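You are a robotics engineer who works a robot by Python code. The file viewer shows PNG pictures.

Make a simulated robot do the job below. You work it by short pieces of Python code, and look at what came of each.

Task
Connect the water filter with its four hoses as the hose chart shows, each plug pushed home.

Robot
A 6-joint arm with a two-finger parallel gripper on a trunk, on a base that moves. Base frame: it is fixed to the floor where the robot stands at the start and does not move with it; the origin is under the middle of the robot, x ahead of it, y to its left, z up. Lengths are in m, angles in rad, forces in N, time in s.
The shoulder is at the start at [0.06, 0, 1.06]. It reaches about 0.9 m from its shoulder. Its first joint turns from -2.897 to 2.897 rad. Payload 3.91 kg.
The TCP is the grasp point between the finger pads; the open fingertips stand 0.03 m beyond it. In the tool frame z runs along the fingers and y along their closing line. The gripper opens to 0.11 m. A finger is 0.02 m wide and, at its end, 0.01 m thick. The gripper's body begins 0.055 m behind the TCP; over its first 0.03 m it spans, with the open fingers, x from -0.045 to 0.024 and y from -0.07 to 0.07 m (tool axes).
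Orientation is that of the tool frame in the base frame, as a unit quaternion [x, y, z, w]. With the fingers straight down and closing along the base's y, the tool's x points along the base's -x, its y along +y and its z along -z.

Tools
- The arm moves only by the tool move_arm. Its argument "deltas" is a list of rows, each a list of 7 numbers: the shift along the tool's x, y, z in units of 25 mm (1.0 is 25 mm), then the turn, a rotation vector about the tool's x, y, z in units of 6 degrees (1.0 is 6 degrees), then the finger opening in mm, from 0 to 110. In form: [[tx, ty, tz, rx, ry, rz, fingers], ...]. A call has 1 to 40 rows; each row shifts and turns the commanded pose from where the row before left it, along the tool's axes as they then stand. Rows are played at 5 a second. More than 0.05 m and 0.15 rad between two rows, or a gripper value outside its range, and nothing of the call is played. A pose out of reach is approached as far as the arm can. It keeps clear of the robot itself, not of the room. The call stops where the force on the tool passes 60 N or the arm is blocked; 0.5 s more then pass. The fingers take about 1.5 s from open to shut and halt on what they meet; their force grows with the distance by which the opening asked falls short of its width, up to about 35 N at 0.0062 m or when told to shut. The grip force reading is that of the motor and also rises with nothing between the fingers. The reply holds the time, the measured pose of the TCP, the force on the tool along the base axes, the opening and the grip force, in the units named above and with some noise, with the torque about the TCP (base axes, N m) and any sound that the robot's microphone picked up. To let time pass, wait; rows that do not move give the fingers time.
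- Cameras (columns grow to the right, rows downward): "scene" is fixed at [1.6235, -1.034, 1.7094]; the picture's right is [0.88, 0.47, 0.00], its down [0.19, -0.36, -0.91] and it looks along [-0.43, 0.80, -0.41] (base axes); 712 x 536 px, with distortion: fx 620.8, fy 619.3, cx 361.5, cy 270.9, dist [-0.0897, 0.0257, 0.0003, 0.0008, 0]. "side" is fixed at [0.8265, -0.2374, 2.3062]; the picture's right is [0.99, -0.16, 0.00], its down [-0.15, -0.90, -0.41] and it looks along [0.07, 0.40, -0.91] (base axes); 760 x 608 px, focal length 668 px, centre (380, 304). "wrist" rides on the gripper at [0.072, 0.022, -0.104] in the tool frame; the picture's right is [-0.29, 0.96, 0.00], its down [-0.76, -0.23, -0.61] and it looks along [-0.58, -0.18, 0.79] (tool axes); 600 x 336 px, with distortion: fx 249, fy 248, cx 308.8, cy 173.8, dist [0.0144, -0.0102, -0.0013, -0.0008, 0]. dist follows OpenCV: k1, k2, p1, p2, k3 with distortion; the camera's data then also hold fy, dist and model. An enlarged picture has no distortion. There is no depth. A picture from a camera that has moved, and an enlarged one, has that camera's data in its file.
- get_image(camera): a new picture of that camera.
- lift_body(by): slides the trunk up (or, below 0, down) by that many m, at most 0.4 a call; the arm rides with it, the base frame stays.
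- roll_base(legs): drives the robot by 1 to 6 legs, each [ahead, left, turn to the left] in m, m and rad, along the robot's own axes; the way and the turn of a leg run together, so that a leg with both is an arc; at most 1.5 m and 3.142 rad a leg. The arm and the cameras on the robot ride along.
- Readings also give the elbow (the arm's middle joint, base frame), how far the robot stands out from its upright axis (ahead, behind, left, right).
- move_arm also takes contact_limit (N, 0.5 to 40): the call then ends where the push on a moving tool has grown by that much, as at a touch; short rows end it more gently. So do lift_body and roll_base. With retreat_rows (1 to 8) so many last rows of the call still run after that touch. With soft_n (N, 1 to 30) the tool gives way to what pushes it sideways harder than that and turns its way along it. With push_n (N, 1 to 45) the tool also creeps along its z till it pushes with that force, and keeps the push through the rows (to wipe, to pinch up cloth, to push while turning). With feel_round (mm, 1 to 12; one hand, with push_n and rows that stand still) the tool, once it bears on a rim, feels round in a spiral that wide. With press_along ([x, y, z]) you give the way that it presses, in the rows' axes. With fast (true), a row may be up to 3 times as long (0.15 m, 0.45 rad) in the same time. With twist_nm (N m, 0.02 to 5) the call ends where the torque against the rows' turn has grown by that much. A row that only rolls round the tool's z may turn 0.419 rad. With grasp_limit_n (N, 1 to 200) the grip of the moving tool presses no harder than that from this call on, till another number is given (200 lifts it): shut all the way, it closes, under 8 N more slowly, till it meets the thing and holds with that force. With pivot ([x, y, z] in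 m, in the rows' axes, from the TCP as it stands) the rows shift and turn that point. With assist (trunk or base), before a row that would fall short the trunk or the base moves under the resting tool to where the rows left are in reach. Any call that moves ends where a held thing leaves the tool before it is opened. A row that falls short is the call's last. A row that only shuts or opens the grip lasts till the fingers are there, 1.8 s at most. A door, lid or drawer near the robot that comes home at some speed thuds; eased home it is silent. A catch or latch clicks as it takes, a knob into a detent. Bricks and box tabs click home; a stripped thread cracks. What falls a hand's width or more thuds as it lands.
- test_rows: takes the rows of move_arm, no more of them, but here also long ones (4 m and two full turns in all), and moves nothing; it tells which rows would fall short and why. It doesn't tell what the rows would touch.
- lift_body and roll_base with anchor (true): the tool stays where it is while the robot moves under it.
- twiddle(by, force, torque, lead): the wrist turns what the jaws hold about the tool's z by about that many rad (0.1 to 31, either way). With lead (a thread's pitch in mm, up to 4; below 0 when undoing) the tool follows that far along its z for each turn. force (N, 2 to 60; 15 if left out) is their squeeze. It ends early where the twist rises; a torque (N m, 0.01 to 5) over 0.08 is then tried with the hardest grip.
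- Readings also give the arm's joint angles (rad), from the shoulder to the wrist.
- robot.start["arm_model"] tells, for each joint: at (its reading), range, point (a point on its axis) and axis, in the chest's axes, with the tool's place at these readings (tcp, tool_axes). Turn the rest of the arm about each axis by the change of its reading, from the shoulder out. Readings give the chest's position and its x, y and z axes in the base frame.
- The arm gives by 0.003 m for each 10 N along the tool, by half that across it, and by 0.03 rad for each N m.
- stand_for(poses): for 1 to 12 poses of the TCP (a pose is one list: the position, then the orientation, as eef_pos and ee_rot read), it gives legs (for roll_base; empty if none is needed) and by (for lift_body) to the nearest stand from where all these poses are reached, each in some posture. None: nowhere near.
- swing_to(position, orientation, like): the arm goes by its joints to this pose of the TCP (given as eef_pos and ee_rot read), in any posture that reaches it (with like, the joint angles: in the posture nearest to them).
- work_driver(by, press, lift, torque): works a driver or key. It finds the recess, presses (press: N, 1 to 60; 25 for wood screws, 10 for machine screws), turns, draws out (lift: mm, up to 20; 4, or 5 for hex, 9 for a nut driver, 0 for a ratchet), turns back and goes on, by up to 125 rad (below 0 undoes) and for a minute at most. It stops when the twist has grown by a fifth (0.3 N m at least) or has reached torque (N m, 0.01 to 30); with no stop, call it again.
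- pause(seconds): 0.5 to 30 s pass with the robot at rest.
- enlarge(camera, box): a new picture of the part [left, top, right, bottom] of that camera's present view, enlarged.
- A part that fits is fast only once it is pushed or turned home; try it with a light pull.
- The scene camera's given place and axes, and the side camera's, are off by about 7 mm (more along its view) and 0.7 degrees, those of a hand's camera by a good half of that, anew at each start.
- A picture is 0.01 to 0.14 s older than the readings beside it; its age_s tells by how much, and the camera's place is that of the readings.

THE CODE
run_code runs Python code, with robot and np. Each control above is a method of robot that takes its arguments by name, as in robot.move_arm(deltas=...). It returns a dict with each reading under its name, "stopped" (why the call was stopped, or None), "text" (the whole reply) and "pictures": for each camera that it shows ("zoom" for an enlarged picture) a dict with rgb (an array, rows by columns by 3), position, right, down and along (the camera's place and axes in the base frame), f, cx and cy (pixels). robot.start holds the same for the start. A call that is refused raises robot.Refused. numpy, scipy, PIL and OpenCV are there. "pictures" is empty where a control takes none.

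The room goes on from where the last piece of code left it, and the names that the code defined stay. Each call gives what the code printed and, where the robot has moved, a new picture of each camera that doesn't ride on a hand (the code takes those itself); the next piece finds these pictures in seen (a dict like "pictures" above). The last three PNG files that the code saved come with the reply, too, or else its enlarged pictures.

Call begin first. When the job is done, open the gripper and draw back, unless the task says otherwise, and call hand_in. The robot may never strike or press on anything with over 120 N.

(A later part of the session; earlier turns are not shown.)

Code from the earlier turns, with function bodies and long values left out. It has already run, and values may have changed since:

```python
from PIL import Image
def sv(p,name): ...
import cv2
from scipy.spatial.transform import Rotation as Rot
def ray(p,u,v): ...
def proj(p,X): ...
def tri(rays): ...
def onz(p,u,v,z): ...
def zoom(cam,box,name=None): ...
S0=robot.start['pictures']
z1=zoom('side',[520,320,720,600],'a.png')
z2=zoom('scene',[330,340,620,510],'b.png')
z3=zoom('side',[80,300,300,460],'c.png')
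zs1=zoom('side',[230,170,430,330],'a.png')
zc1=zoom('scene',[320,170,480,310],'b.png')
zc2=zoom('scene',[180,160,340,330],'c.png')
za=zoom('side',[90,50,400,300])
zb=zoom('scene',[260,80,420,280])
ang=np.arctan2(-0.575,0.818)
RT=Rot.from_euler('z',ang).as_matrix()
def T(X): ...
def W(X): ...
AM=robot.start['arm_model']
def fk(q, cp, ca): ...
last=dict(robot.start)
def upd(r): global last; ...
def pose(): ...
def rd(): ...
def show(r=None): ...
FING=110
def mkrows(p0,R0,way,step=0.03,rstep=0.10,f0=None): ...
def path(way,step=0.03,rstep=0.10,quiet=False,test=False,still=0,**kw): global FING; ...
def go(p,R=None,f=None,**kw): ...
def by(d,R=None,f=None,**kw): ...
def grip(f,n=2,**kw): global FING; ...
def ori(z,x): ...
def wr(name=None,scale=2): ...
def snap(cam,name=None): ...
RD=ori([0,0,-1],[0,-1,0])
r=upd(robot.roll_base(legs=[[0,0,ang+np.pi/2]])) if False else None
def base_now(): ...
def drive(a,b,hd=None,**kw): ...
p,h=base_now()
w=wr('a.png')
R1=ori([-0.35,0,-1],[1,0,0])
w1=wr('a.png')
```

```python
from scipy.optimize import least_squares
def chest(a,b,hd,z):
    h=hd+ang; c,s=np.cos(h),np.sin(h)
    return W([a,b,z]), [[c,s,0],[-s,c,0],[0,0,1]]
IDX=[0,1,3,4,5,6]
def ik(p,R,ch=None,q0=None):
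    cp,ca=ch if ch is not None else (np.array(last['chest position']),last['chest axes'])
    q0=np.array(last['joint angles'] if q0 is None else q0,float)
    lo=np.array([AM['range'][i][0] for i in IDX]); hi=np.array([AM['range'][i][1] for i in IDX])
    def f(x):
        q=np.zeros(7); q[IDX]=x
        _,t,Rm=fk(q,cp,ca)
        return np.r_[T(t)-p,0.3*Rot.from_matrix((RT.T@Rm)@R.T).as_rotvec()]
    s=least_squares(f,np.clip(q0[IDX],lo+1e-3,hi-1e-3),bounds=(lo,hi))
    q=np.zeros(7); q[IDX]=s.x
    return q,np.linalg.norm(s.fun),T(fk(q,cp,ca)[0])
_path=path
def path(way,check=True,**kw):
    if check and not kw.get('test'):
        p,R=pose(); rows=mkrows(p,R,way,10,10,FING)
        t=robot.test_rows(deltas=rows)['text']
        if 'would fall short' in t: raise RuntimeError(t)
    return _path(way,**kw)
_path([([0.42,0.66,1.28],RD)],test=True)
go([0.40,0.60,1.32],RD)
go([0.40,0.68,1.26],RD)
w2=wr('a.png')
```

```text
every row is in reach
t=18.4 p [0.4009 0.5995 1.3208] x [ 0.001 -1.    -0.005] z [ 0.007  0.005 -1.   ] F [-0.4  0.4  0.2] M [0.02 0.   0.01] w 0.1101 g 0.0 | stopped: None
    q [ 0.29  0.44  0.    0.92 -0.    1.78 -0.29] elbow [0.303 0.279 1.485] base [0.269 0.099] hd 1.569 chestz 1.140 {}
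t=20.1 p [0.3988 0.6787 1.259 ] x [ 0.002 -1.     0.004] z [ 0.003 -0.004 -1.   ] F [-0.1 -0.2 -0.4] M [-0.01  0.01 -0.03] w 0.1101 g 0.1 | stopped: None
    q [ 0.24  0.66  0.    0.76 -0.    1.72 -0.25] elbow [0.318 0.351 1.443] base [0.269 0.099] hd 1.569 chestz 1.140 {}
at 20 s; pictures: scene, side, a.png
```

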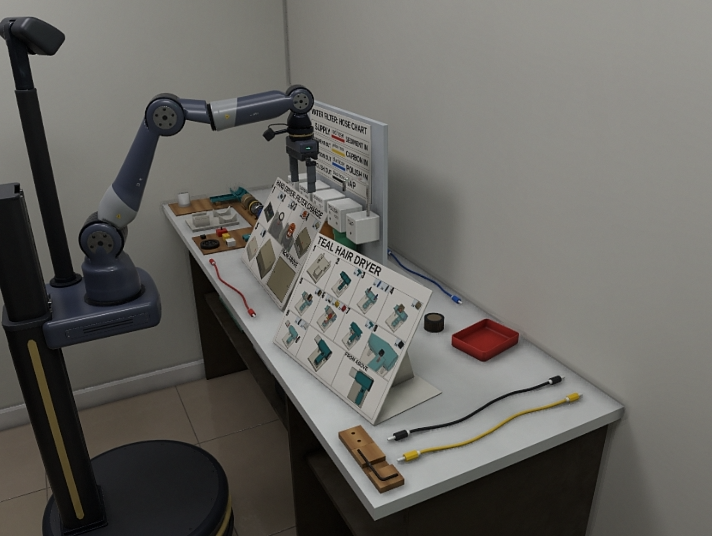

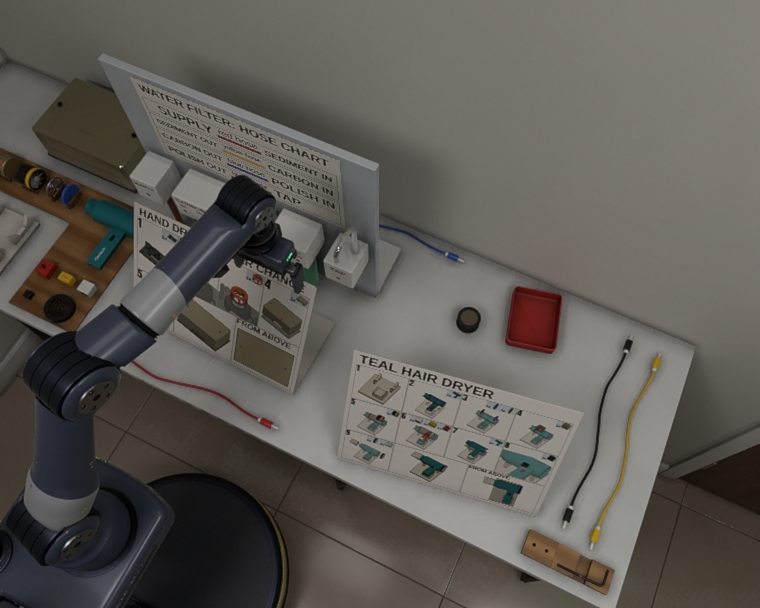

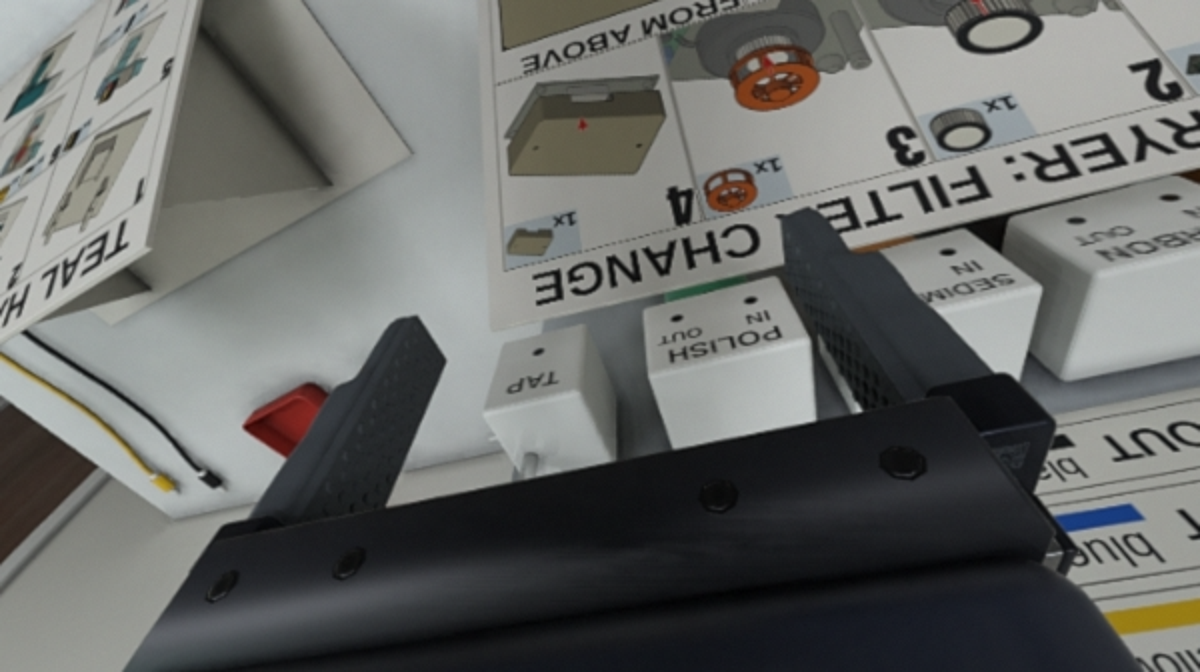

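```python
def onb(p,u,v,b):
    o,d=ray(p,u,v); o=T(o); d=T(d); return o+d*(b-o[1])/d[1]
PORT={}
for n,uv in dict(SUP=(145,351),CIN=(234,391),COUT=(281,411),SIN=(347,441),SOUT=(392,461),PIN=(460,491),POUT=(508,511),TAP=(607,555)).items():
    PORT[n]=onb(za,*uv,0.774); print(n,PORT[n])
def holes(p,rad=9):
    g=cv2.cvtColor(p['rgb'].astype(np.uint8),cv2.COLOR_RGB2GRAY).astype(float)
    out={}
    for n,X in PORT.items():
        u,v=proj(p,W(X))[0]
        if not(12<u<588 and 12<v<324): continue
        out[n]=(u,v)
    return out
def wz(X,half=30,name=None,p=None):
    p=p or wr(); u,v=proj(p,W(X))[0]
    hw=half*600/336
    u=min(max(u,hw),600-hw); v=min(max(v,half),336-half)
    return zoom('wrist',[int(u-hw),int(v-half),int(u+hw),int(v+half)],name)
print(holes(w2))
z=wz(PORT['POUT'],30,'a.png'); print({k:v for k,v in z.items() if k!='rgb'},z['rgb'].shape, proj(z,W(PORT['POUT'])),proj(z,W(PORT['PIN'])))
for i in range(4):
    p=wr(); print(p['position'],p['along'],p['right'])
for i in range(3): rd(); print(last['eef_pos'],last['ee_rot'])
```

```text
SUP [0.0351 0.774  1.1143]
CIN [0.125  0.774  1.1119]
COUT [0.1724 0.774  1.1129]
SIN [0.237  0.774  1.1105]
SOUT [0.2807 0.774  1.1098]
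PIN [0.3461 0.774  1.1091]
POUT [0.3919 0.774  1.1111]
TAP [0.4839 0.774  1.1095]
{'COUT': (np.float64(544.6026993812409), np.float64(103.64382590863411)), 'SIN': (np.float64(476.41363090469827), np.float64(119.354800664706)), 'SOUT': (np.float64(433.9921216425278), np.float64(129.58117817376115)), 'PIN': (np.float64(375.33328654904005), np.float64(143.90100173898625)), 'POUT': (np.float64(337.3085206109364), np.float64(154.25086582338832)), 'TAP': (np.float64(266.36182746105123), np.float64(171.0882022469466))}
{'position': array([0.6585, 0.281 , 1.3631]), 'right': array([-0.617 ,  0.7869, -0.0021]), 'down': array([0.6249, 0.4915, 0.6066]), 'along': array([ 0.4783,  0.373 , -0.7951]), 'f': 1372.0, 'cx': 147.3, 'cy': 275.2, 'age_s': 0.038} (332, 600, 3) [[304.3578 167.1156]] [[513.6122 110.1166]]
[0.6585 0.281  1.3631] [ 0.4783  0.373  -0.7951] [-0.617   0.7869 -0.0021]
[0.6585 0.281  1.3631] [ 0.4783  0.373  -0.7951] [-0.617   0.7869 -0.0021]
[0.6585 0.281  1.3631] [ 0.4783  0.373  -0.7951] [-0.617   0.7869 -0.0021]
[0.6585 0.281  1.3631] [ 0.4783  0.373  -0.7951] [-0.617   0.7869 -0.0021]
[0.7164, 0.326, 1.259] [-0.462, 0.887, -0.003, 0.0]
[0.7164, 0.326, 1.259] [-0.462, 0.887, -0.003, 0.0]
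[0.7164, 0.326, 1.259] [-0.462, 0.887, -0.003, 0.0]
at 22 s; pictures: scene, side, a.png
```

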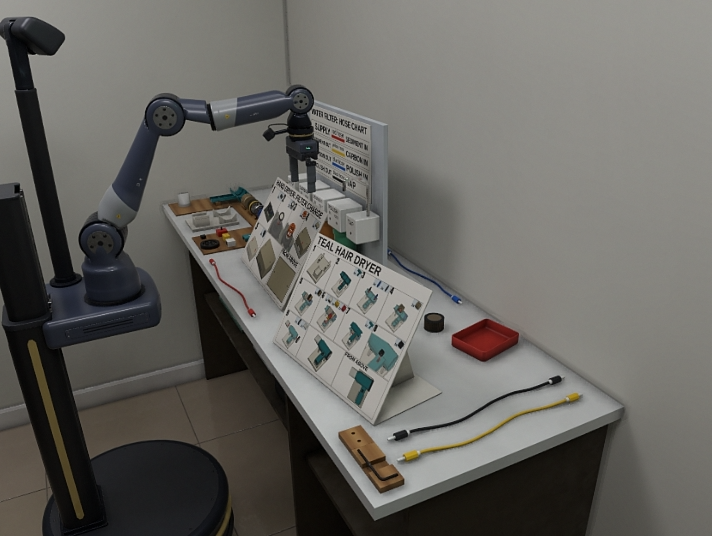

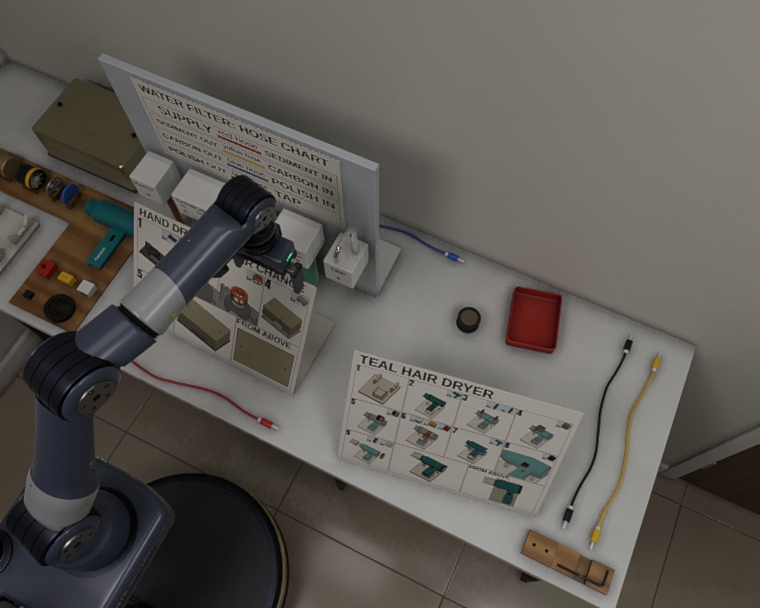

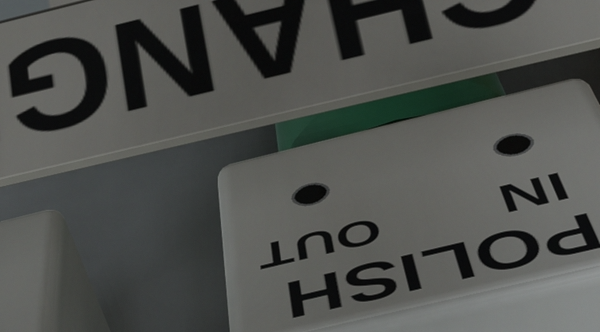

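```python
def blobs(p,amin=60,amax=6000):
    g=cv2.cvtColor(p['rgb'].astype(np.uint8),cv2.COLOR_RGB2GRAY); g=cv2.GaussianBlur(g,(0,0),1)
    bg=cv2.morphologyEx(g,cv2.MORPH_CLOSE,np.ones((71,71),np.uint8))
    m=(g<0.36*bg).astype(np.uint8)
    cs,_=cv2.findContours(m,cv2.RETR_EXTERNAL,cv2.CHAIN_APPROX_NONE); out=[]
    for c in cs:
        A=cv2.contourArea(c)
        if not amin<A<amax or len(c)<8: continue
        e=cv2.fitEllipse(c); Ae=np.pi*e[1][0]*e[1][1]/4
        mm=np.zeros_like(m); cv2.drawContours(mm,[c],-1,1,-1)
        if abs(A/Ae-1)<0.06 and m[mm>0].mean()>0.97: out.append((e[0],e[1],A))
    return out
OBS=[]
def see_ports(names=None,tol=70,store=True):
    p=wr(); res={}
    tp,tR=pose()
    for n in holes(p):
        if names and n not in names: continue
        z=wz(PORT[n],30,p=p); pr=proj(z,W(PORT[n]))[0]
        d=np.linalg.norm(T(z['position'])-PORT[n])
        bs=[b for b in blobs(z) if np.linalg.norm(np.array(b[0])-pr)<tol and 0.004<max(b[1])*d/z['f']<0.012]
        if len(bs)==1:
            b=bs[0]; x=(b[0][0]-z['cx'])/z['f']; y=(b[0][1]-z['cy'])/z['f']
            res[n]=(np.round(np.array(b[0])-pr,1),round(max(b[1])*d/z['f'],4))
            if store: OBS.append(dict(n=n,xy=(x,y),o=T(z['position']),C=RT.T@np.stack([z['right'],z['down'],z['along']],1),tp=tp,tR=tR,q=last['joint angles'],k=last['clock']))
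    return res
def Rz(d): return Rot.from_euler('z',d,degrees=True).as_matrix()
def Ra(d): return Rot.from_euler('x',d,degrees=True).as_matrix()
def Rb(d): return Rot.from_euler('y',d,degrees=True).as_matrix()
print(see_ports())
for p,R in [([0.33,0.72,1.225],RD),([0.22,0.72,1.225],RD),([0.10,0.72,1.225],RD),([0.10,0.70,1.27],Ra(20)@RD),([0.2,0.70,1.27],Rz(35)@Ra(20)@RD),([0.2,0.68,1.30],Rz(-40)@Ra(10)@RD),([0.30,0.70,1.27],Ra(30)@RD),([0.40,0.70,1.25],Ra(25)@RD),([0.38,0.68,1.27],Rz(45)@Ra(15)@RD),([0.33,0.68,1.27],Rz(-35)@Ra(15)@RD)]:
    try:
        go(p,R,quiet=True); print(p,last['stopped'],see_ports())
    except RuntimeError as e: print(p,str(e)[:100])
wr('a.png');
```

```text
{'SIN': (array([-13.8,  36.8]), np.float64(0.0098)), 'PIN': (array([-0.2, 34.5]), np.float64(0.0072)), 'POUT': (array([ 6.3, 26.7]), np.float64(0.0068)), 'TAP': (array([16.1, 26.3]), np.float64(0.0067))}
[0.33, 0.72, 1.225] None {'COUT': (array([-34.1,  46.9]), np.float64(0.0105)), 'SOUT': (array([-3.9, 44.8]), np.float64(0.0073)), 'PIN': (array([10.1, 40.6]), np.float64(0.0067)), 'POUT': (array([19.8, 31.3]), np.float64(0.0067))}
[0.22, 0.72, 1.225] None {'SUP': (array([-40.1,  45.4]), np.float64(0.0119)), 'COUT': (array([16.3, 31.1]), np.float64(0.0071)), 'SIN': (array([28.8, 33.3]), np.float64(0.0067)), 'SOUT': (array([26.9, 34.3]), np.float64(0.0068)), 'TAP': (array([44.6, 25.3]), np.float64(0.0104))}
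[0.1, 0.72, 1.225] None {'CIN': (array([32.4, 25.4]), np.float64(0.0067)), 'COUT': (array([48.3, 16.8]), np.float64(0.0068)), 'PIN': (array([42.1, 22.8]), np.float64(0.0091)), 'POUT': (array([49.2, 15.2]), np.float64(0.0104))}
[0.1, 0.7, 1.27] None {'SUP': (array([15.4, 15.4]), np.float64(0.0076)), 'CIN': (array([22.9, 17.7]), np.float64(0.0072)), 'COUT': (array([37. ,  8.4]), np.float64(0.0071)), 'SIN': (array([38.6, 13.3]), np.float64(0.0076)), 'SOUT': (array([33.9, 15.4]), np.float64(0.008)), 'PIN': (array([35.4, 14.4]), np.float64(0.0086)), 'POUT': (array([39.9,  6.3]), np.float64(0.0093)), 'TAP': (array([37.5,  8.6]), np.float64(0.0111))}
[0.2, 0.7, 1.27] None {'CIN': (array([-19.2,  33.7]), np.float64(0.0069)), 'COUT': (array([-1.1, 35.8]), np.float64(0.0071)), 'SIN': (array([13.3, 48.8]), np.float64(0.0077)), 'SOUT': (array([16.3, 53.8]), np.float64(0.0088))}
[0.2, 0.68, 1.3] None {'CIN': (array([ 18.3, -11.1]), np.float64(0.0106)), 'COUT': (array([ 24.1, -24.1]), np.float64(0.0087)), 'SIN': (array([ 22. , -16.4]), np.float64(0.0075)), 'SOUT': (array([16.1, -9.2]), np.float64(0.0069)), 'PIN': (array([14. , -7.7]), np.float64(0.0066)), 'POUT': (array([ 13.3, -13.3]), np.float64(0.006))}
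[0.3, 0.7, 1.27] None {'TAP': (array([18.9, 11. ]), np.float64(0.0082))}
[0.4, 0.7, 1.25] None {'TAP': (array([17.3, 16.6]), np.float64(0.0072))}
[0.38, 0.68, 1.27] None {'CIN': (array([-42.4,  18.1]), np.float64(0.0072)), 'COUT': (array([-34.3,  20.2]), np.float64(0.0068)), 'SIN': (array([-27.5,  30.7]), np.float64(0.0067)), 'SOUT': (array([-27.4,  34.4]), np.float64(0.0067)), 'PIN': (array([-18.5,  42.8]), np.float64(0.0069)), 'POUT': (array([-8.8, 43.3]), np.float64(0.0074)), 'TAP': (array([12.6, 62.9]), np.float64(0.0097))}
[0.33, 0.68, 1.27] None {'SOUT': (array([15.1, -1.2]), np.float64(0.0096)), 'PIN': (array([15.5, -3. ]), np.float64(0.0079)), 'POUT': (array([ 14.3, -10.5]), np.float64(0.0071)), 'TAP': (array([12.3, -6.7]), np.float64(0.0068))}
at 41 s; pictures: scene, side, a.png
```

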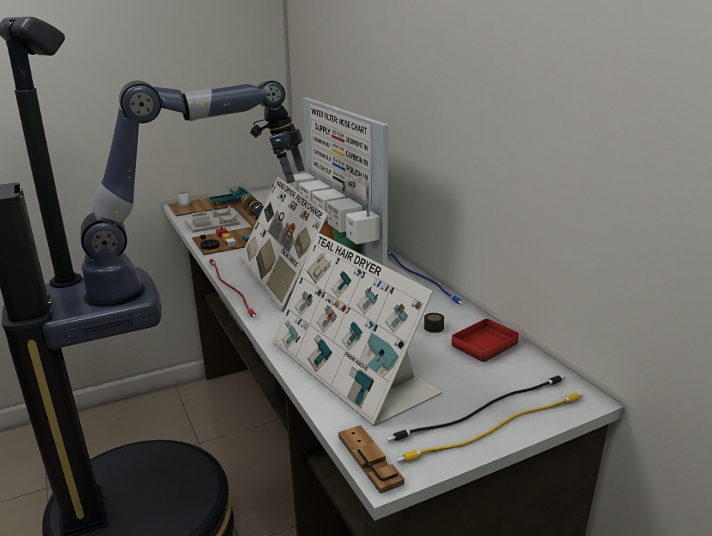

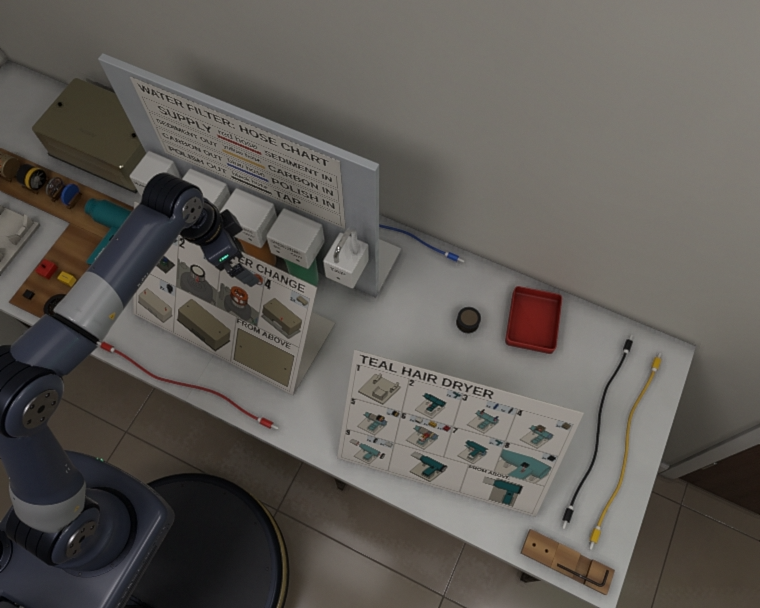

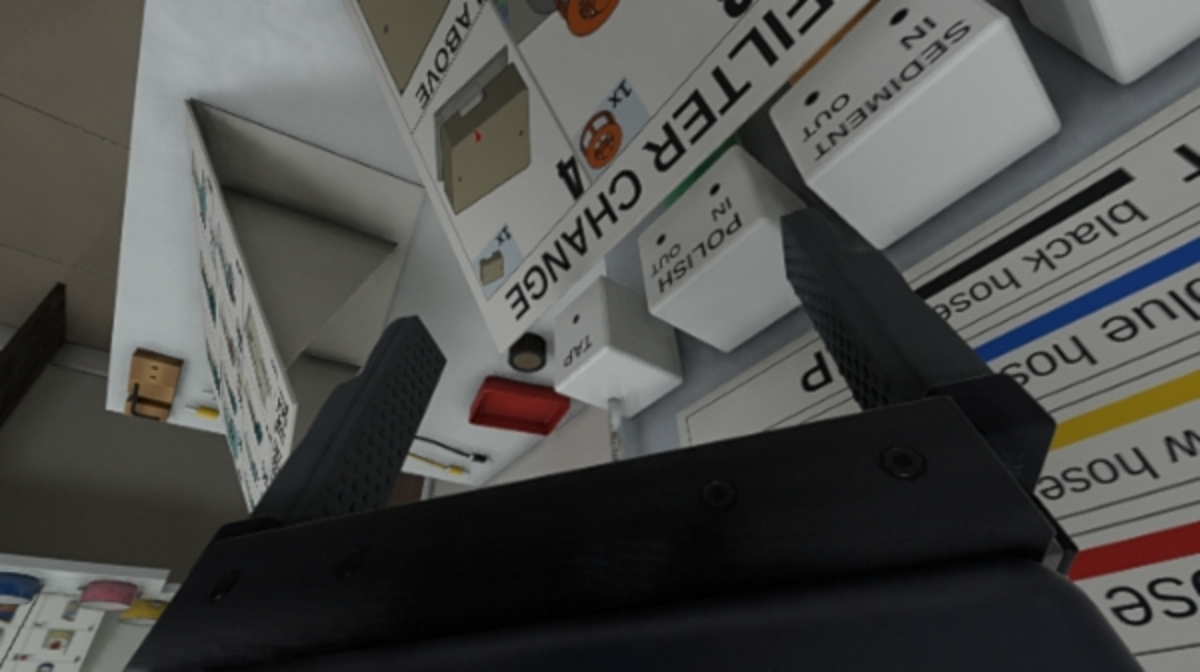

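```python
NAMES=list(PORT)
def resid(x,obs):
    dt=x[:3]; dR=Rot.from_rotvec(x[3:6]).as_matrix(); X=x[6:].reshape(-1,3); r=[]
    for o in obs:
        C=o['C']@dR; c=C.T@(X[NAMES.index(o['n'])]-(o['o']+o['C']@dt))
        r+=list((c[:2]/c[2]-o['xy'])*c[2]*1000)
    return np.r_[r,dt/0.004*0.4,x[3:6]/0.007*0.4]
x0=np.r_[np.zeros(6),np.array([PORT[n] for n in NAMES]).ravel()]
s=least_squares(resid,x0,args=(OBS,),loss='soft_l1',x_scale=0.001)
print(s.x[:3],np.degrees(s.x[3:6])); print(dict(zip(NAMES,s.x[6:].reshape(-1,3))))
rr=s.fun[:-6].reshape(-1,2); print('rms mm',rr.std())
ks=sorted(set(o['k'] for o in OBS))
for k in ks:
    m=[i for i,o in enumerate(OBS) if o['k']==k]; print(k,len(m),rr[m].mean(0).round(2),rr[m].std(0).round(2))
cov=np.linalg.inv(s.jac.T@s.jac)*rr.std()**2; print(np.sqrt(np.diag(cov))[:12])
```

```text
[ 0.007  -0.0067  0.0004] [-0.1149  0.1852  0.047 ]
{'SUP': array([0.0216, 0.7853, 1.0993]), 'CIN': array([0.114 , 0.7845, 1.0996]), 'COUT': array([0.1602, 0.7846, 1.0992]), 'SIN': array([0.226, 0.784, 1.1  ]), 'SOUT': array([0.2719, 0.7838, 1.1   ]), 'PIN': array([0.3377, 0.7832, 1.1007]), 'POUT': array([0.3834, 0.7829, 1.101 ]), 'TAP': array([0.476 , 0.7825, 1.1013])}
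rms mm 0.40175070895377246
21.6 4 [-0.05 -0.34] [0.11 0.05]
22.7 4 [ 1.   -0.38] [0.23 0.05]
23.8 5 [0.06 0.02] [0.22 0.36]
25.2 4 [0.06 0.41] [0.4  0.09]
26.5 8 [-0.05 -0.46] [0.12 0.3 ]
28.2 4 [-0.14  0.32] [0.14 0.14]
31.3 6 [-0.03  0.29] [0.16 0.19]
33.5 1 [ 1.37 -0.13] [0. 0.]
35.3 1 [-0.01  0.04] [0. 0.]
37.4 7 [-0.23 -0.01] [0.2  0.18]
40.8 4 [-0.31  0.4 ] [0.09 0.03]
[0.0004 0.0006 0.0004 0.0018 0.0013 0.0006 0.0006 0.0008 0.0011 0.0003 0.0004 0.0008]
at 41 s; pictures: none, as the robot has not moved
```

```python
CAL=s.x[:6].copy()
PORT0=dict(PORT); PORT=dict(zip(NAMES,s.x[6:].reshape(-1,3).copy()))
FIX={'wrist':CAL,'side':np.zeros(6),'scene':np.zeros(6)}
def corr(p,cam):
    p=dict(p); C=np.stack([p['right'],p['down'],p['along']],1); x=FIX[cam]
    p['raw']=(np.array(p['position']),C)
    p['position']=np.array(p['position'])+C@x[:3]; C=C@Rot.from_rotvec(x[3:6]).as_matrix()
    p['right'],p['down'],p['along']=C.T; return p
def zoom(cam,box,name=None):
    p=corr(robot.enlarge(camera=cam,box=[int(round(b)) for b in box])['pictures']['zoom'],cam)
    if name: sv(p,name)
    return p
def wr(name=None,scale=2):
    p=corr(robot.get_image(camera='wrist')['pictures']['wrist'],'wrist')
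    if name:
        im=Image.fromarray(p['rgb'].astype(np.uint8)); im.resize((im.width*scale,im.height*scale),Image.BICUBIC).save(name)
    return p
def snap(cam,name=None):
    p=corr(robot.get_image(camera=cam)['pictures'][cam],cam)
    if name: sv(p,name)
    return p
def over(p,pts,name,scale=1,lines=(),gain=1.0,col=(0,255,0)):
    im=np.clip(p['rgb'].astype(float)*gain,0,255).astype(np.uint8)
    im=cv2.resize(im,None,fx=scale,fy=scale,interpolation=cv2.INTER_CUBIC)
    if len(pts):
        for u,v in proj(p,W(np.array(pts))):
            if abs(u)<1e4 and abs(v)<1e4: cv2.drawMarker(im,(int(round((u+.5)*scale-.5)),int(round((v+.5)*scale-.5))),col,cv2.MARKER_CROSS,9,1)
    for L in lines:
        uv=(proj(p,W(np.array(L)))+.5)*scale-.5
        cv2.polylines(im,[np.round(uv*16).astype(np.int32)],False,col,1,cv2.LINE_AA,4)
    Image.fromarray(im).save(name)
tp,tR=pose()
z=zoom('wrist',[150,80,450,248])
tips=[tp+tR@np.array([x,y,0.03]) for x in(-0.01,0,0.01) for y in(-0.055,0.055)]
over(z,tips+list(PORT.values()),'a.png',2,gain=1.8)
```

```text
at 41 s; pictures: a.png
```

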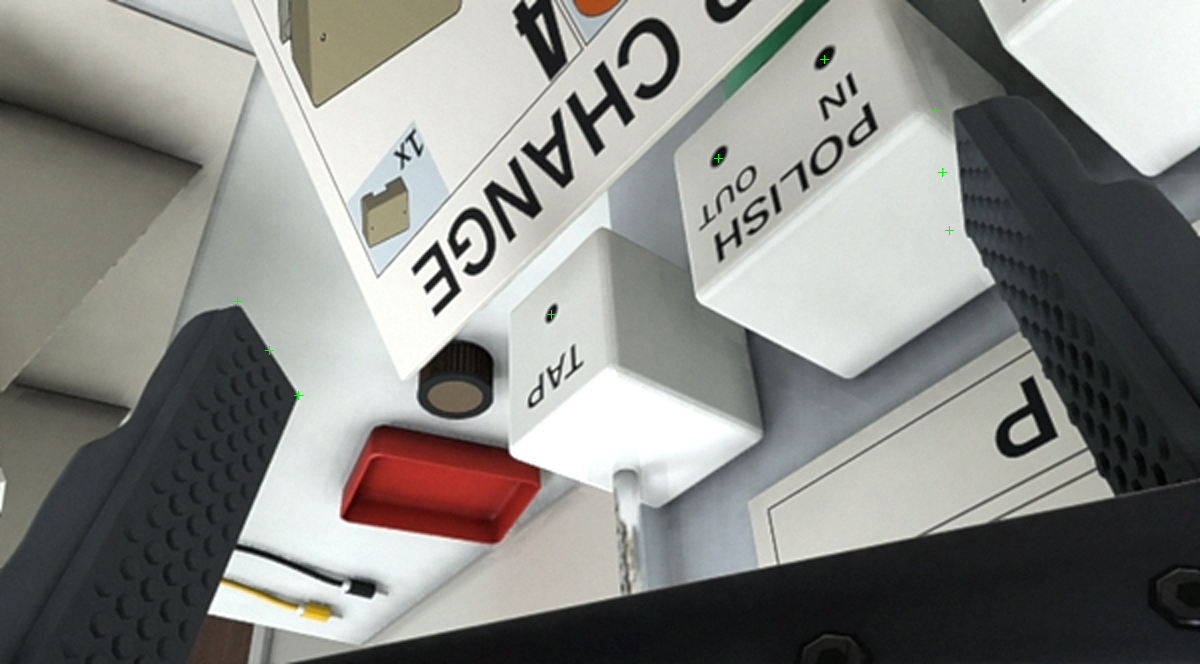

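```python
zf110=z; tp110,tR110=tp,tR
go([0.27,0.66,1.28],RD,20,still=3)
tp,tR=pose()
z=zoom('wrist',[250,100,357,160]); zf20=z; tp20,tR20=tp,tR; w20=last['gripper_width']
tips=[tp+tR@np.array([x,y,0.03]) for x in(-0.01,0,0.01) for y in(-w20/2,w20/2)]
over(z,tips,'a.png',2,gain=2.2)
print((proj(z,W(np.array(tips)))+.5)*2-.5)
wr('b.png');
```

```text
t=43.5 p [0.2691 0.6579 1.2808] x [-0.005 -1.    -0.001] z [-0.006  0.001 -1.   ] F [ 0.3 -0.1  0.3] M [0. 0. 0.] w 0.0196 g 0.0 | stopped: None
    q [0.   0.55 0.   0.88 0.   1.71 0.  ] elbow [0.266 0.322 1.466] base [0.269 0.099] hd 1.569 chestz 1.139 {}
[[430.5175 697.19  ]
 [758.0432 614.584 ]
 [369.5863 556.3071]
 [708.5523 467.2017]
 [303.7959 404.189 ]
 [655.0195 307.7828]]
at 44 s; pictures: scene, side, a.png, b.png
```

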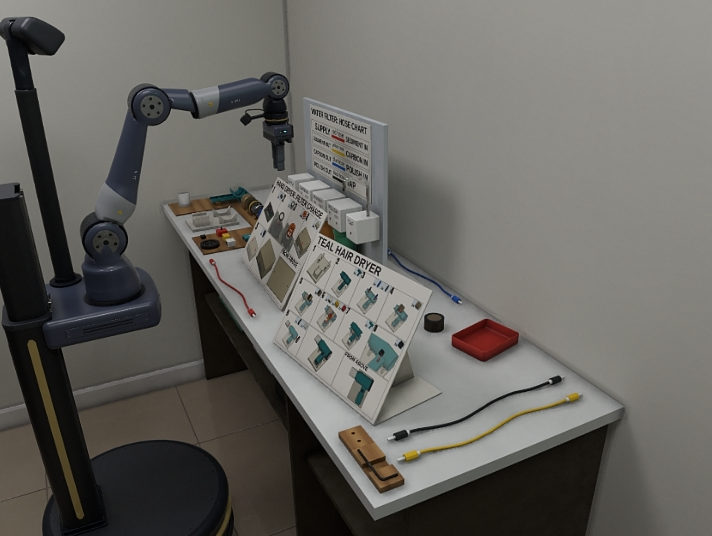

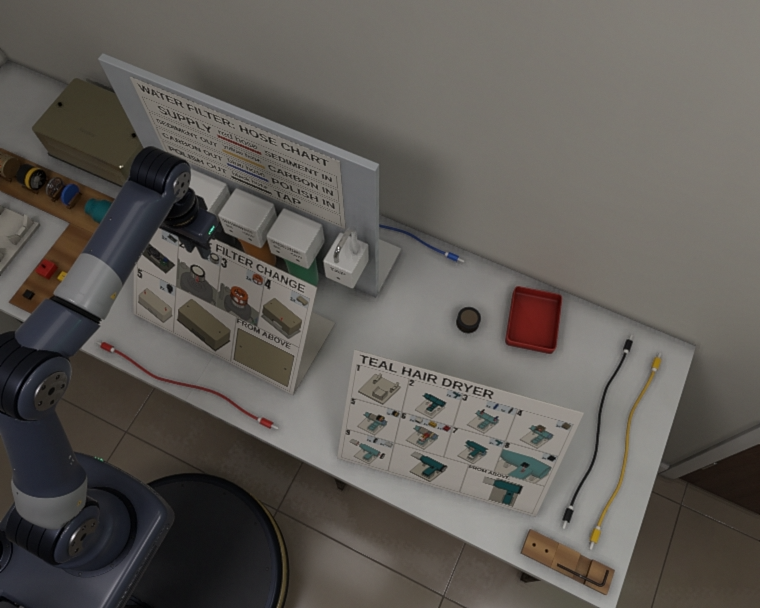

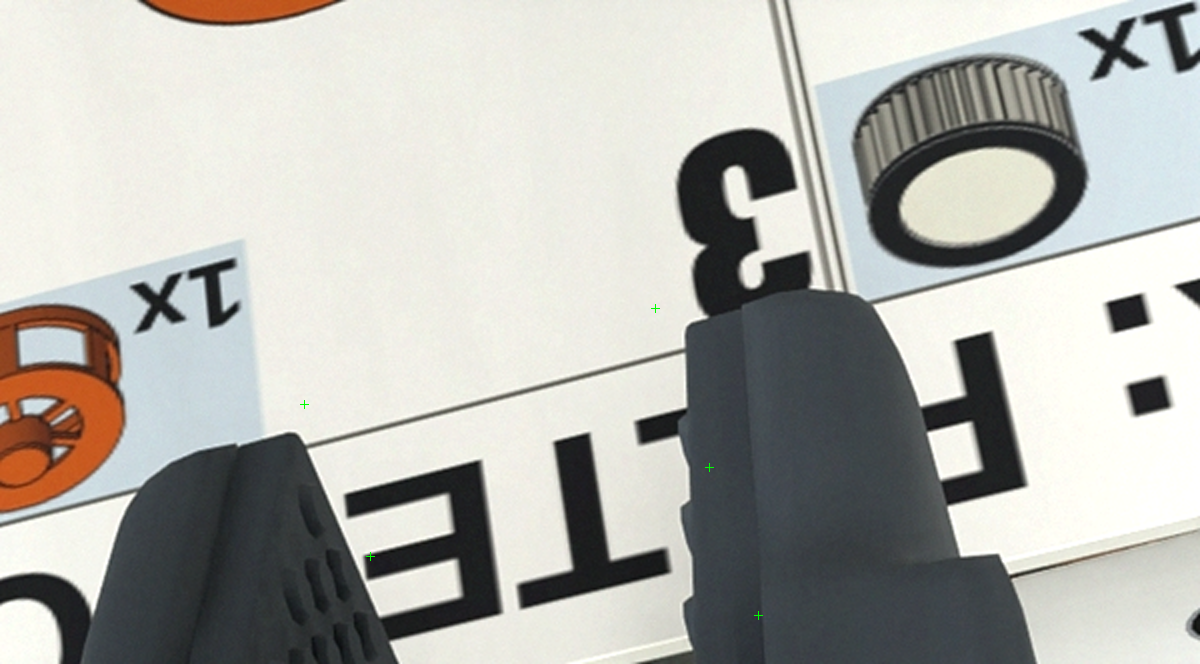

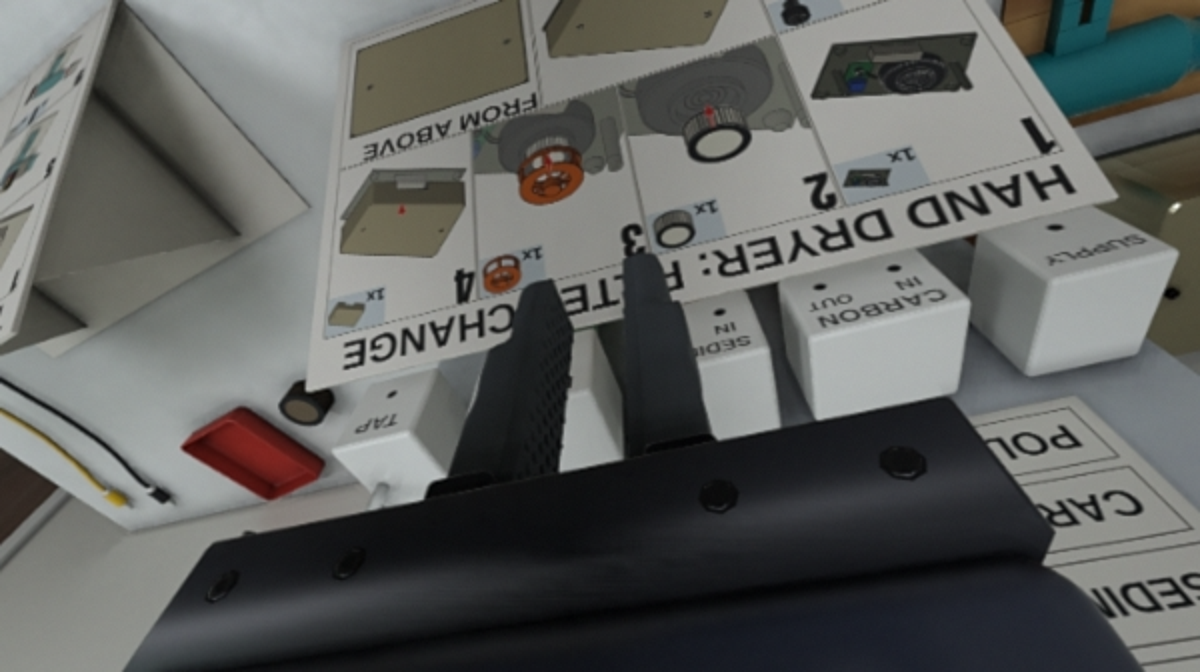

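```python
w3=wr()
def h(u,v,s=2): return ((u+.5)/s-.5,(v+.5)/s-.5)
w2c=corr(w2,'wrist'); w1c=corr(w1,'wrist'); w0c=corr(w,'wrist')
def triT(*a):
    X,e=tri([ray(*x) for x in a]); return T(X),np.round(e,4)
sr=triT((w3,*h(307,390)),(zf110,*h(402,378)),(w2c,*h(493,330)),(w1c,*h(487,246))); print('sign1 top right',sr)
br=triT((w0c,*h(463,201)),(w3,*h(347,39))); print('sign1 bottom right',br)
s2=triT((w0c,*h(294,173)),(zf110,*h(-1,-1))) 
s2=triT((w0c,*h(281,450)),(w2c,*h(150,250))); print('sign2 top left',s2)
bt=triT((w1c,*h(67,103)),(corr(S0['side'],'side'),464,261)); print(bt)
# fixed cameras
side_obs=[(za,uv,PORT[n]) for n,uv in dict(SUP=(145,351),CIN=(234,391),COUT=(281,411),SIN=(347,441),SOUT=(392,461),PIN=(460,491),POUT=(508,511),TAP=(607,555)).items()]+[(zs1,(411.5,411),PORT['TAP']),(zs1,(257.5,343),PORT['POUT']),(zs1,(182,311),PORT['PIN']),(zs1,(331,446),sr[0])]
scene_obs=[(zc1,(166.5,243),PORT['TAP']),(zc1,(112.5,206.5),PORT['POUT']),(zc1,(87.5,188),PORT['PIN']),(zc2,(570,171),sr[0])]
pairs=[((z1,333,452),(z2,139,298)),((z1,481,33),(z2,568,149)),((z1,393,497),(z2,163,349)),((z1,543,71),(z2,612,192)),((z3,57,174),(zc2,200,316)),((z3,686,471),(zc2,343,500)),((za,697,294),(zb,472,125)),((za,25,21),(zb,258,50)),((za,112,369),(zc2,414,55)),((z1,274,426),(z2,107,264))]
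def fres(x):
    FIX['side']=x[:6]; FIX['scene']=x[6:12]; r=[]
    for cam,ob in (('side',side_obs),('scene',scene_obs)):
        for p,uv,X in ob:
            o,d=ray(corr(p,cam),*uv); r+=list(np.cross(W(X)-o,d)*1000)
    zs=[]
    for a,b in pairs:
        ra=ray(corr(a[0],'side'),*a[1:]); rb=ray(corr(b[0],'scene'),*b[1:])
        n=np.cross(ra[1],rb[1]); r.append((ra[0]-rb[0])@n/np.linalg.norm(n)*700); zs.append(tri([ra,rb])[0][2])
    r+=list((np.array(zs[:6])-np.mean(zs[:6]))*500)
    return np.r_[r,x[:3]/0.008,x[3:6]/0.012,x[6:9]/0.008,x[9:12]/0.012]
s_=least_squares(fres,np.zeros(12),x_scale=0.001); fres(s_.x); print(s_.x, s_.fun.round(1))
for a,b in pairs: print(triT((corr(a[0],'side'),*a[1:]),(corr(b[0],'scene'),*b[1:])))
```

```text
sign1 top right (array([0.4676, 0.7202, 1.1639]), array([0.0016, 0.0002, 0.0019, 0.0006]))
sign1 bottom right (array([0.4598, 0.5682, 0.9076]), array([0.0005, 0.0005]))
sign2 top left (array([0.5907, 0.6415, 1.1613]), array([0.0005, 0.0005]))
(array([0.6738, 1.0239, 0.9134]), array([0.002, 0.002]))
[-0.0046  0.0037  0.0063  0.0076  0.0015 -0.0009 -0.0013  0.0084  0.0065  0.0013  0.0026  0.0143] [ 0.5  0.5  0.2  0.3  0.6  0.3  0.1 -0.2 -0.2 -0.9 -0.6 -0.2 -0.3  0.5  0.4 -0.6  0.2  0.1  0.3 -0.1 -0.1 -0.3 -0.3 -0.2 -0.2 -0.2 -0.1 -0.  -0.3 -0.2 -0.4
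  0.2  0.1  1.5  0.1 -0.  -0.1 -0.3 -0.6 -0.9 -0.7 -0.4 -0.1 -0.1 -0.2  1.3  1.1  0.8  0.3 -0.5  0.2  0.3 -0.   0.3 -0.3  0.3  0.3 -0.5  0.3 -0.   0.5 -0.2
  0.4 -0.9 -0.6  0.5  0.8  0.6  0.1 -0.1 -0.2  1.   0.8  0.1  0.2  1.2]
(array([1.078 , 0.5638, 0.908 ]), array([0.0002, 0.0002]))
(array([1.0797, 1.0222, 0.9075]), array([0.0003, 0.0003]))
(array([1.1396, 0.5505, 0.9085]), array([0.0001, 0.0001]))
(array([1.1488, 1.0089, 0.9072]), array([0.0002, 0.0002]))
(array([0.0107, 0.4883, 0.9083]), array([0., 0.]))
(array([0.4699, 0.4946, 0.9056]), array([0.0002, 0.0002]))
(array([0.5238, 0.8584, 1.3967]), array([0.0002, 0.0002]))
(array([-0.0213,  0.86  ,  1.3988]), array([0.0002, 0.0002]))
(array([0.0505, 0.7303, 1.1666]), array([0.0002, 0.0002]))
(array([1.0224, 0.5635, 0.9034]), array([0.0004, 0.0004]))
at 44 s; pictures: none, as the robot has not moved
```

```python
zb0=zoom('side',[270,250,350,314])
go([0.33,0.70,1.23],RD,0)
go([0.33,0.75,1.22],RD)
go([0.33,0.75,1.182],RD,contact_limit=3)
grip(0,4)
for i in range(8):
    r=by([0,-0.003,0],contact_limit=4,still=3)
    if r['stopped'] or np.linalg.norm(r['force'])>4: break
zb1=zoom('side',[270,250,350,314])
Image.fromarray(np.hstack([zb0['rgb'],zb1['rgb']]).astype(np.uint8)).save('a.png')
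```

```text
t=44.6 p [0.3319 0.7011 1.232 ] x [ 0.005 -1.    -0.002] z [ 0.005  0.002 -1.   ] F [ 0.1 -0.3  0.7] M [ 0.02 -0.02  0.04] w 0.0000 g 26.9 | stopped: None
    q [ 0.12  0.69  0.    0.8  -0.    1.65 -0.12] elbow [0.295 0.364 1.438] base [0.269 0.099] hd 1.569 chestz 1.139 {}
t=45.5 p [0.3298 0.7495 1.2209] x [-0.004 -1.     0.002] z [-0.005 -0.002 -1.   ] F [-0.6 -0.4  0. ] M [ 0.04  0.03 -0.03] w 0.0000 g 26.3 | stopped: None
    q [ 0.11  0.86  0.    0.54  0.    1.74 -0.1 ] elbow [0.294 0.413 1.4  ] base [0.269 0.099] hd 1.569 chestz 1.139 {}
t=47.4 p [0.329  0.7505 1.1805] x [ 0.001 -1.    -0.002] z [ 0.005  0.002 -1.   ] F [ 0.3  0.3 -0.7] M [-0.01  0.02 -0.01] w 0.0000 g 26.6 | stopped: None
    q [ 0.1   0.87  0.    0.65 -0.    1.62 -0.1 ] elbow [0.294 0.414 1.399] base [0.269 0.099] hd 1.569 chestz 1.139 {}
t=48.3 p [0.3287 0.7504 1.1807] x [ 0.001 -1.    -0.002] z [ 0.005  0.002 -1.   ] F [ 0.2 -0.3  0.2] M [-0.01 -0.01 -0.03] w 0.0000 g 26.6 | stopped: None
    q [ 0.1   0.87  0.    0.65 -0.    1.62 -0.1 ] elbow [0.294 0.414 1.399] base [0.269 0.099] hd 1.569 chestz 1.139 {}
t=49.3 p [0.329  0.7482 1.1802] x [ 0.001 -1.    -0.002] z [ 0.005  0.002 -1.   ] F [-0.1  0.5 -0.1] M [-0.   -0.01  0.01] w 0.0000 g 26.7 | stopped: None
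    q [ 0.1   0.86  0.    0.67 -0.    1.61 -0.1 ] elbow [0.295 0.414 1.402] base [0.269 0.099] hd 1.569 chestz 1.139 {}
t=50.3 p [0.3295 0.7448 1.1791] x [ 0.001 -1.    -0.002] z [ 0.005  0.002 -1.   ] F [ 0.3 -0.5  0.1] M [ 0.01 -0.04 -0.04] w 0.0000 g 25.8 | stopped: None
    q [ 0.1   0.85  0.    0.69 -0.    1.6  -0.1 ] elbow [0.296 0.409 1.403] base [0.269 0.099] hd 1.569 chestz 1.139 {}
t=51.3 p [0.3305 0.7435 1.1796] x [ 0.001 -1.    -0.002] z [ 0.005  0.002 -1.   ] F [-0.2  0.8  0.1] M [0.01 0.07 0.03] w 0.0000 g 26.6 | stopped: None
    q [ 0.1   0.84  0.    0.7  -0.    1.6  -0.1 ] elbow [0.292 0.408 1.407] base [0.269 0.099] hd 1.569 chestz 1.139 {}
t=52.3 p [0.3315 0.7396 1.1789] x [ 0.001 -1.    -0.002] z [ 0.005  0.002 -1.   ] F [-0.4 -0.4 -0.1] M [-0.03  0.03  0.  ] w 0.0000 g 26.8 | stopped: None
    q [ 0.1   0.83  0.    0.72 -0.    1.59 -0.11] elbow [0.296 0.406 1.408] base [0.269 0.099] hd 1.569 chestz 1.139 {}
t=53.3 p [0.3306 0.7373 1.1782] x [ 0.001 -1.    -0.002] z [ 0.005  0.002 -1.   ] F [ 0.8 -0.6 -0.3] M [-0.01 -0.02  0.04] w 0.0000 g 26.3 | stopped: None
    q [ 0.1   0.82  0.    0.74 -0.    1.58 -0.11] elbow [0.293 0.398 1.409] base [0.269 0.099] hd 1.569 chestz 1.139 {}
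t=54.3 p [0.328  0.7344 1.1806] x [ 0.001 -1.    -0.002] z [ 0.005  0.002 -1.   ] F [0.3 1.1 0.7] M [ 0.03 -0.02 -0.02] w 0.0000 g 26.4 | stopped: None
    q [ 0.1   0.81  0.    0.76 -0.    1.57 -0.11] elbow [0.295 0.397 1.415] base [0.269 0.099] hd 1.569 chestz 1.139 {}
t=55.3 p [0.3295 0.7303 1.1781] x [ 0.001 -1.    -0.002] z [ 0.005  0.002 -1.   ] F [0.9 1.2 0.3] M [0.02 0.02 0.03] w 0.0000 g 26.2 | stopped: None
    q [ 0.1   0.8   0.    0.78 -0.    1.57 -0.11] elbow [0.295 0.395 1.415] base [0.269 0.099] hd 1.569 chestz 1.139 {}
t=56.3 p [0.3293 0.7281 1.1773] x [ 0.001 -1.    -0.002] z [ 0.005  0.002 -1.   ] F [-0.1  1.   0.3] M [-0.    0.02  0.02] w 0.0000 g 26.6 | stopped: None
    q [ 0.11  0.79  0.    0.8  -0.    1.56 -0.11] elbow [0.295 0.395 1.419] base [0.269 0.099] hd 1.569 chestz 1.139 {}
at 56 s; pictures: scene, side, a.png
```

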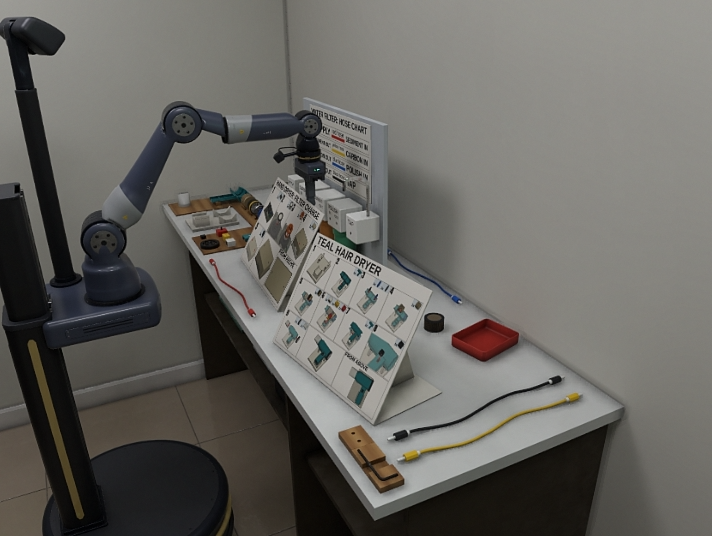

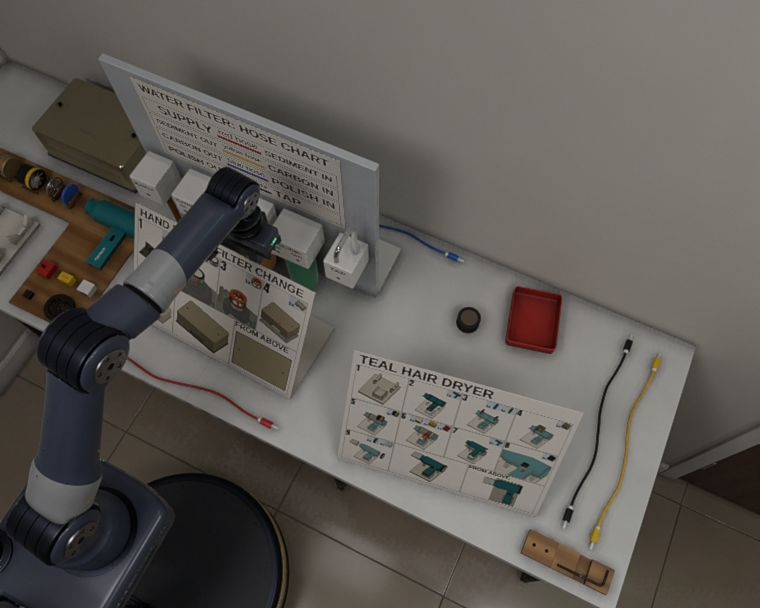

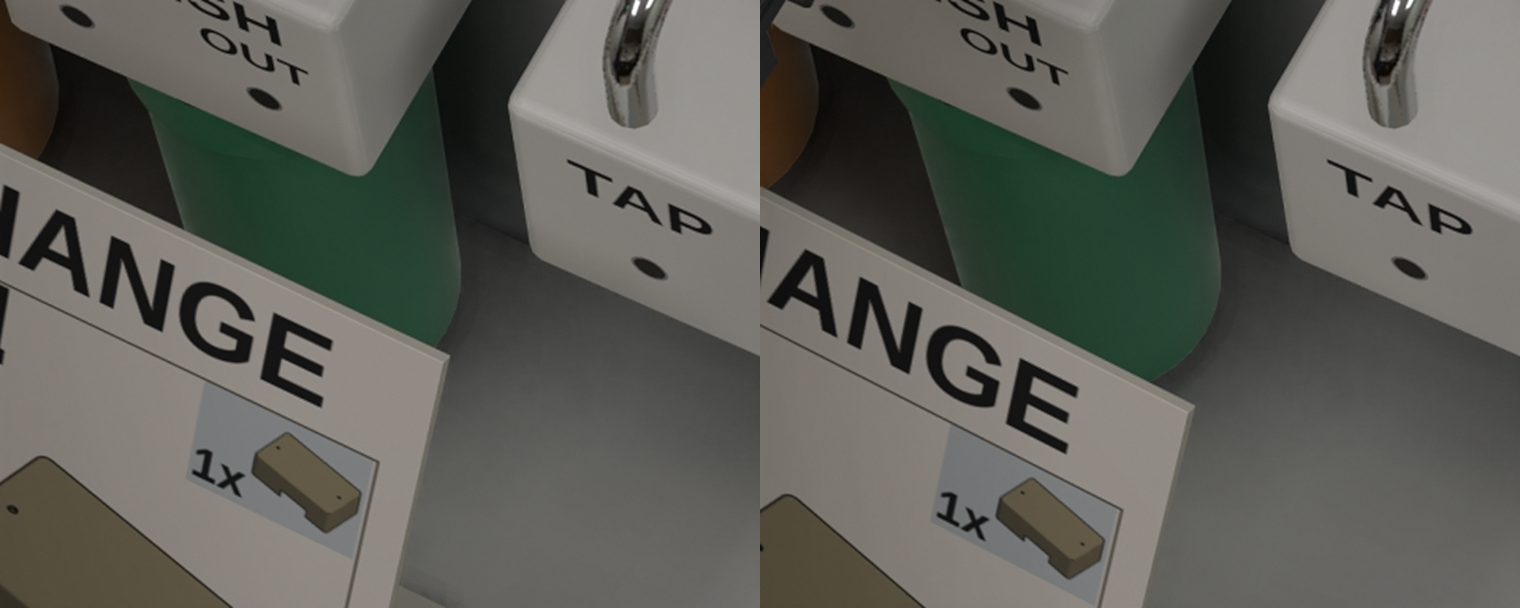

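```python
SIGN0=dict(tr=np.array([0.4665,0.7205,1.165]),tl=np.array([0.0505,0.7303,1.1666]))
go([0.33,0.745,1.18],RD,quiet=True)
go([0.33,0.735,1.25],RD,quiet=True)
go([0.27,0.52,1.33],RD,110)
def sheet(ps,name,cols=2,gain=1.0,rot=False):
    ims=[np.clip(p['rgb'].astype(float)*gain,0,255).astype(np.uint8) for p in ps]
    if rot: ims=[i[::-1,::-1] for i in ims]
    H=max(i.shape[0] for i in ims); Wd=max(i.shape[1] for i in ims)
    n=len(ims); rows=(n+cols-1)//cols
    out=np.zeros((H*rows,Wd*cols,3),np.uint8)
    for k,i in enumerate(ims): out[(k//cols)*H:(k//cols)*H+i.shape[0],(k%cols)*Wd:(k%cols)*Wd+i.shape[1]]=i
    Image.fromarray(out).save(name)
views=[]
sh=np.array([0.269,0.159,0])
for d in (35,75,35,-20,-60,-100,-130):
    p=sh+Rz(d)@np.array([0,0.42,0])+[0,0,1.42]
    go(p,Rz(d)@Ra(35)@RD,quiet=True); views.append(wr())
views.pop(2)
for d in (-90,-45,0):
    go(sh+Rz(d)@np.array([0,0.38,0])+[0,0,1.40],Rz(d)@Ra(20)@RD,quiet=True)
show()
sheet(views,'a.png',rot=True,gain=1.3)
```

```text
t=60.7 p [0.2711 0.518  1.3318] x [ 0.001 -1.     0.   ] z [ 0.004 -0.    -1.   ] F [ 0.3  0.6 -0.3] M [0.01 0.03 0.03] w 0.1100 g 0.1 | stopped: None
    q [ 0.01  0.15  0.    1.23 -0.    1.76 -0.01] elbow [0.269 0.182 1.506] base [0.269 0.099] hd 1.569 chestz 1.139 {}
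t=87.8 p [0.2703 0.5373 1.4025] x [-0.003 -0.937 -0.349] z [ 0.004  0.349 -0.937] F [-0.1 -0.2  0.2] M [-0.    0.04 -0.04] w 0.1100 g 0.1 | stopped: None
    q [ 0.    0.04  0.    1.18 -0.    1.57 -0.  ] elbow [0.267 0.139 1.504] base [0.269 0.099] hd 1.569 chestz 1.140 {}
at 88 s; pictures: scene, side, a.png
```

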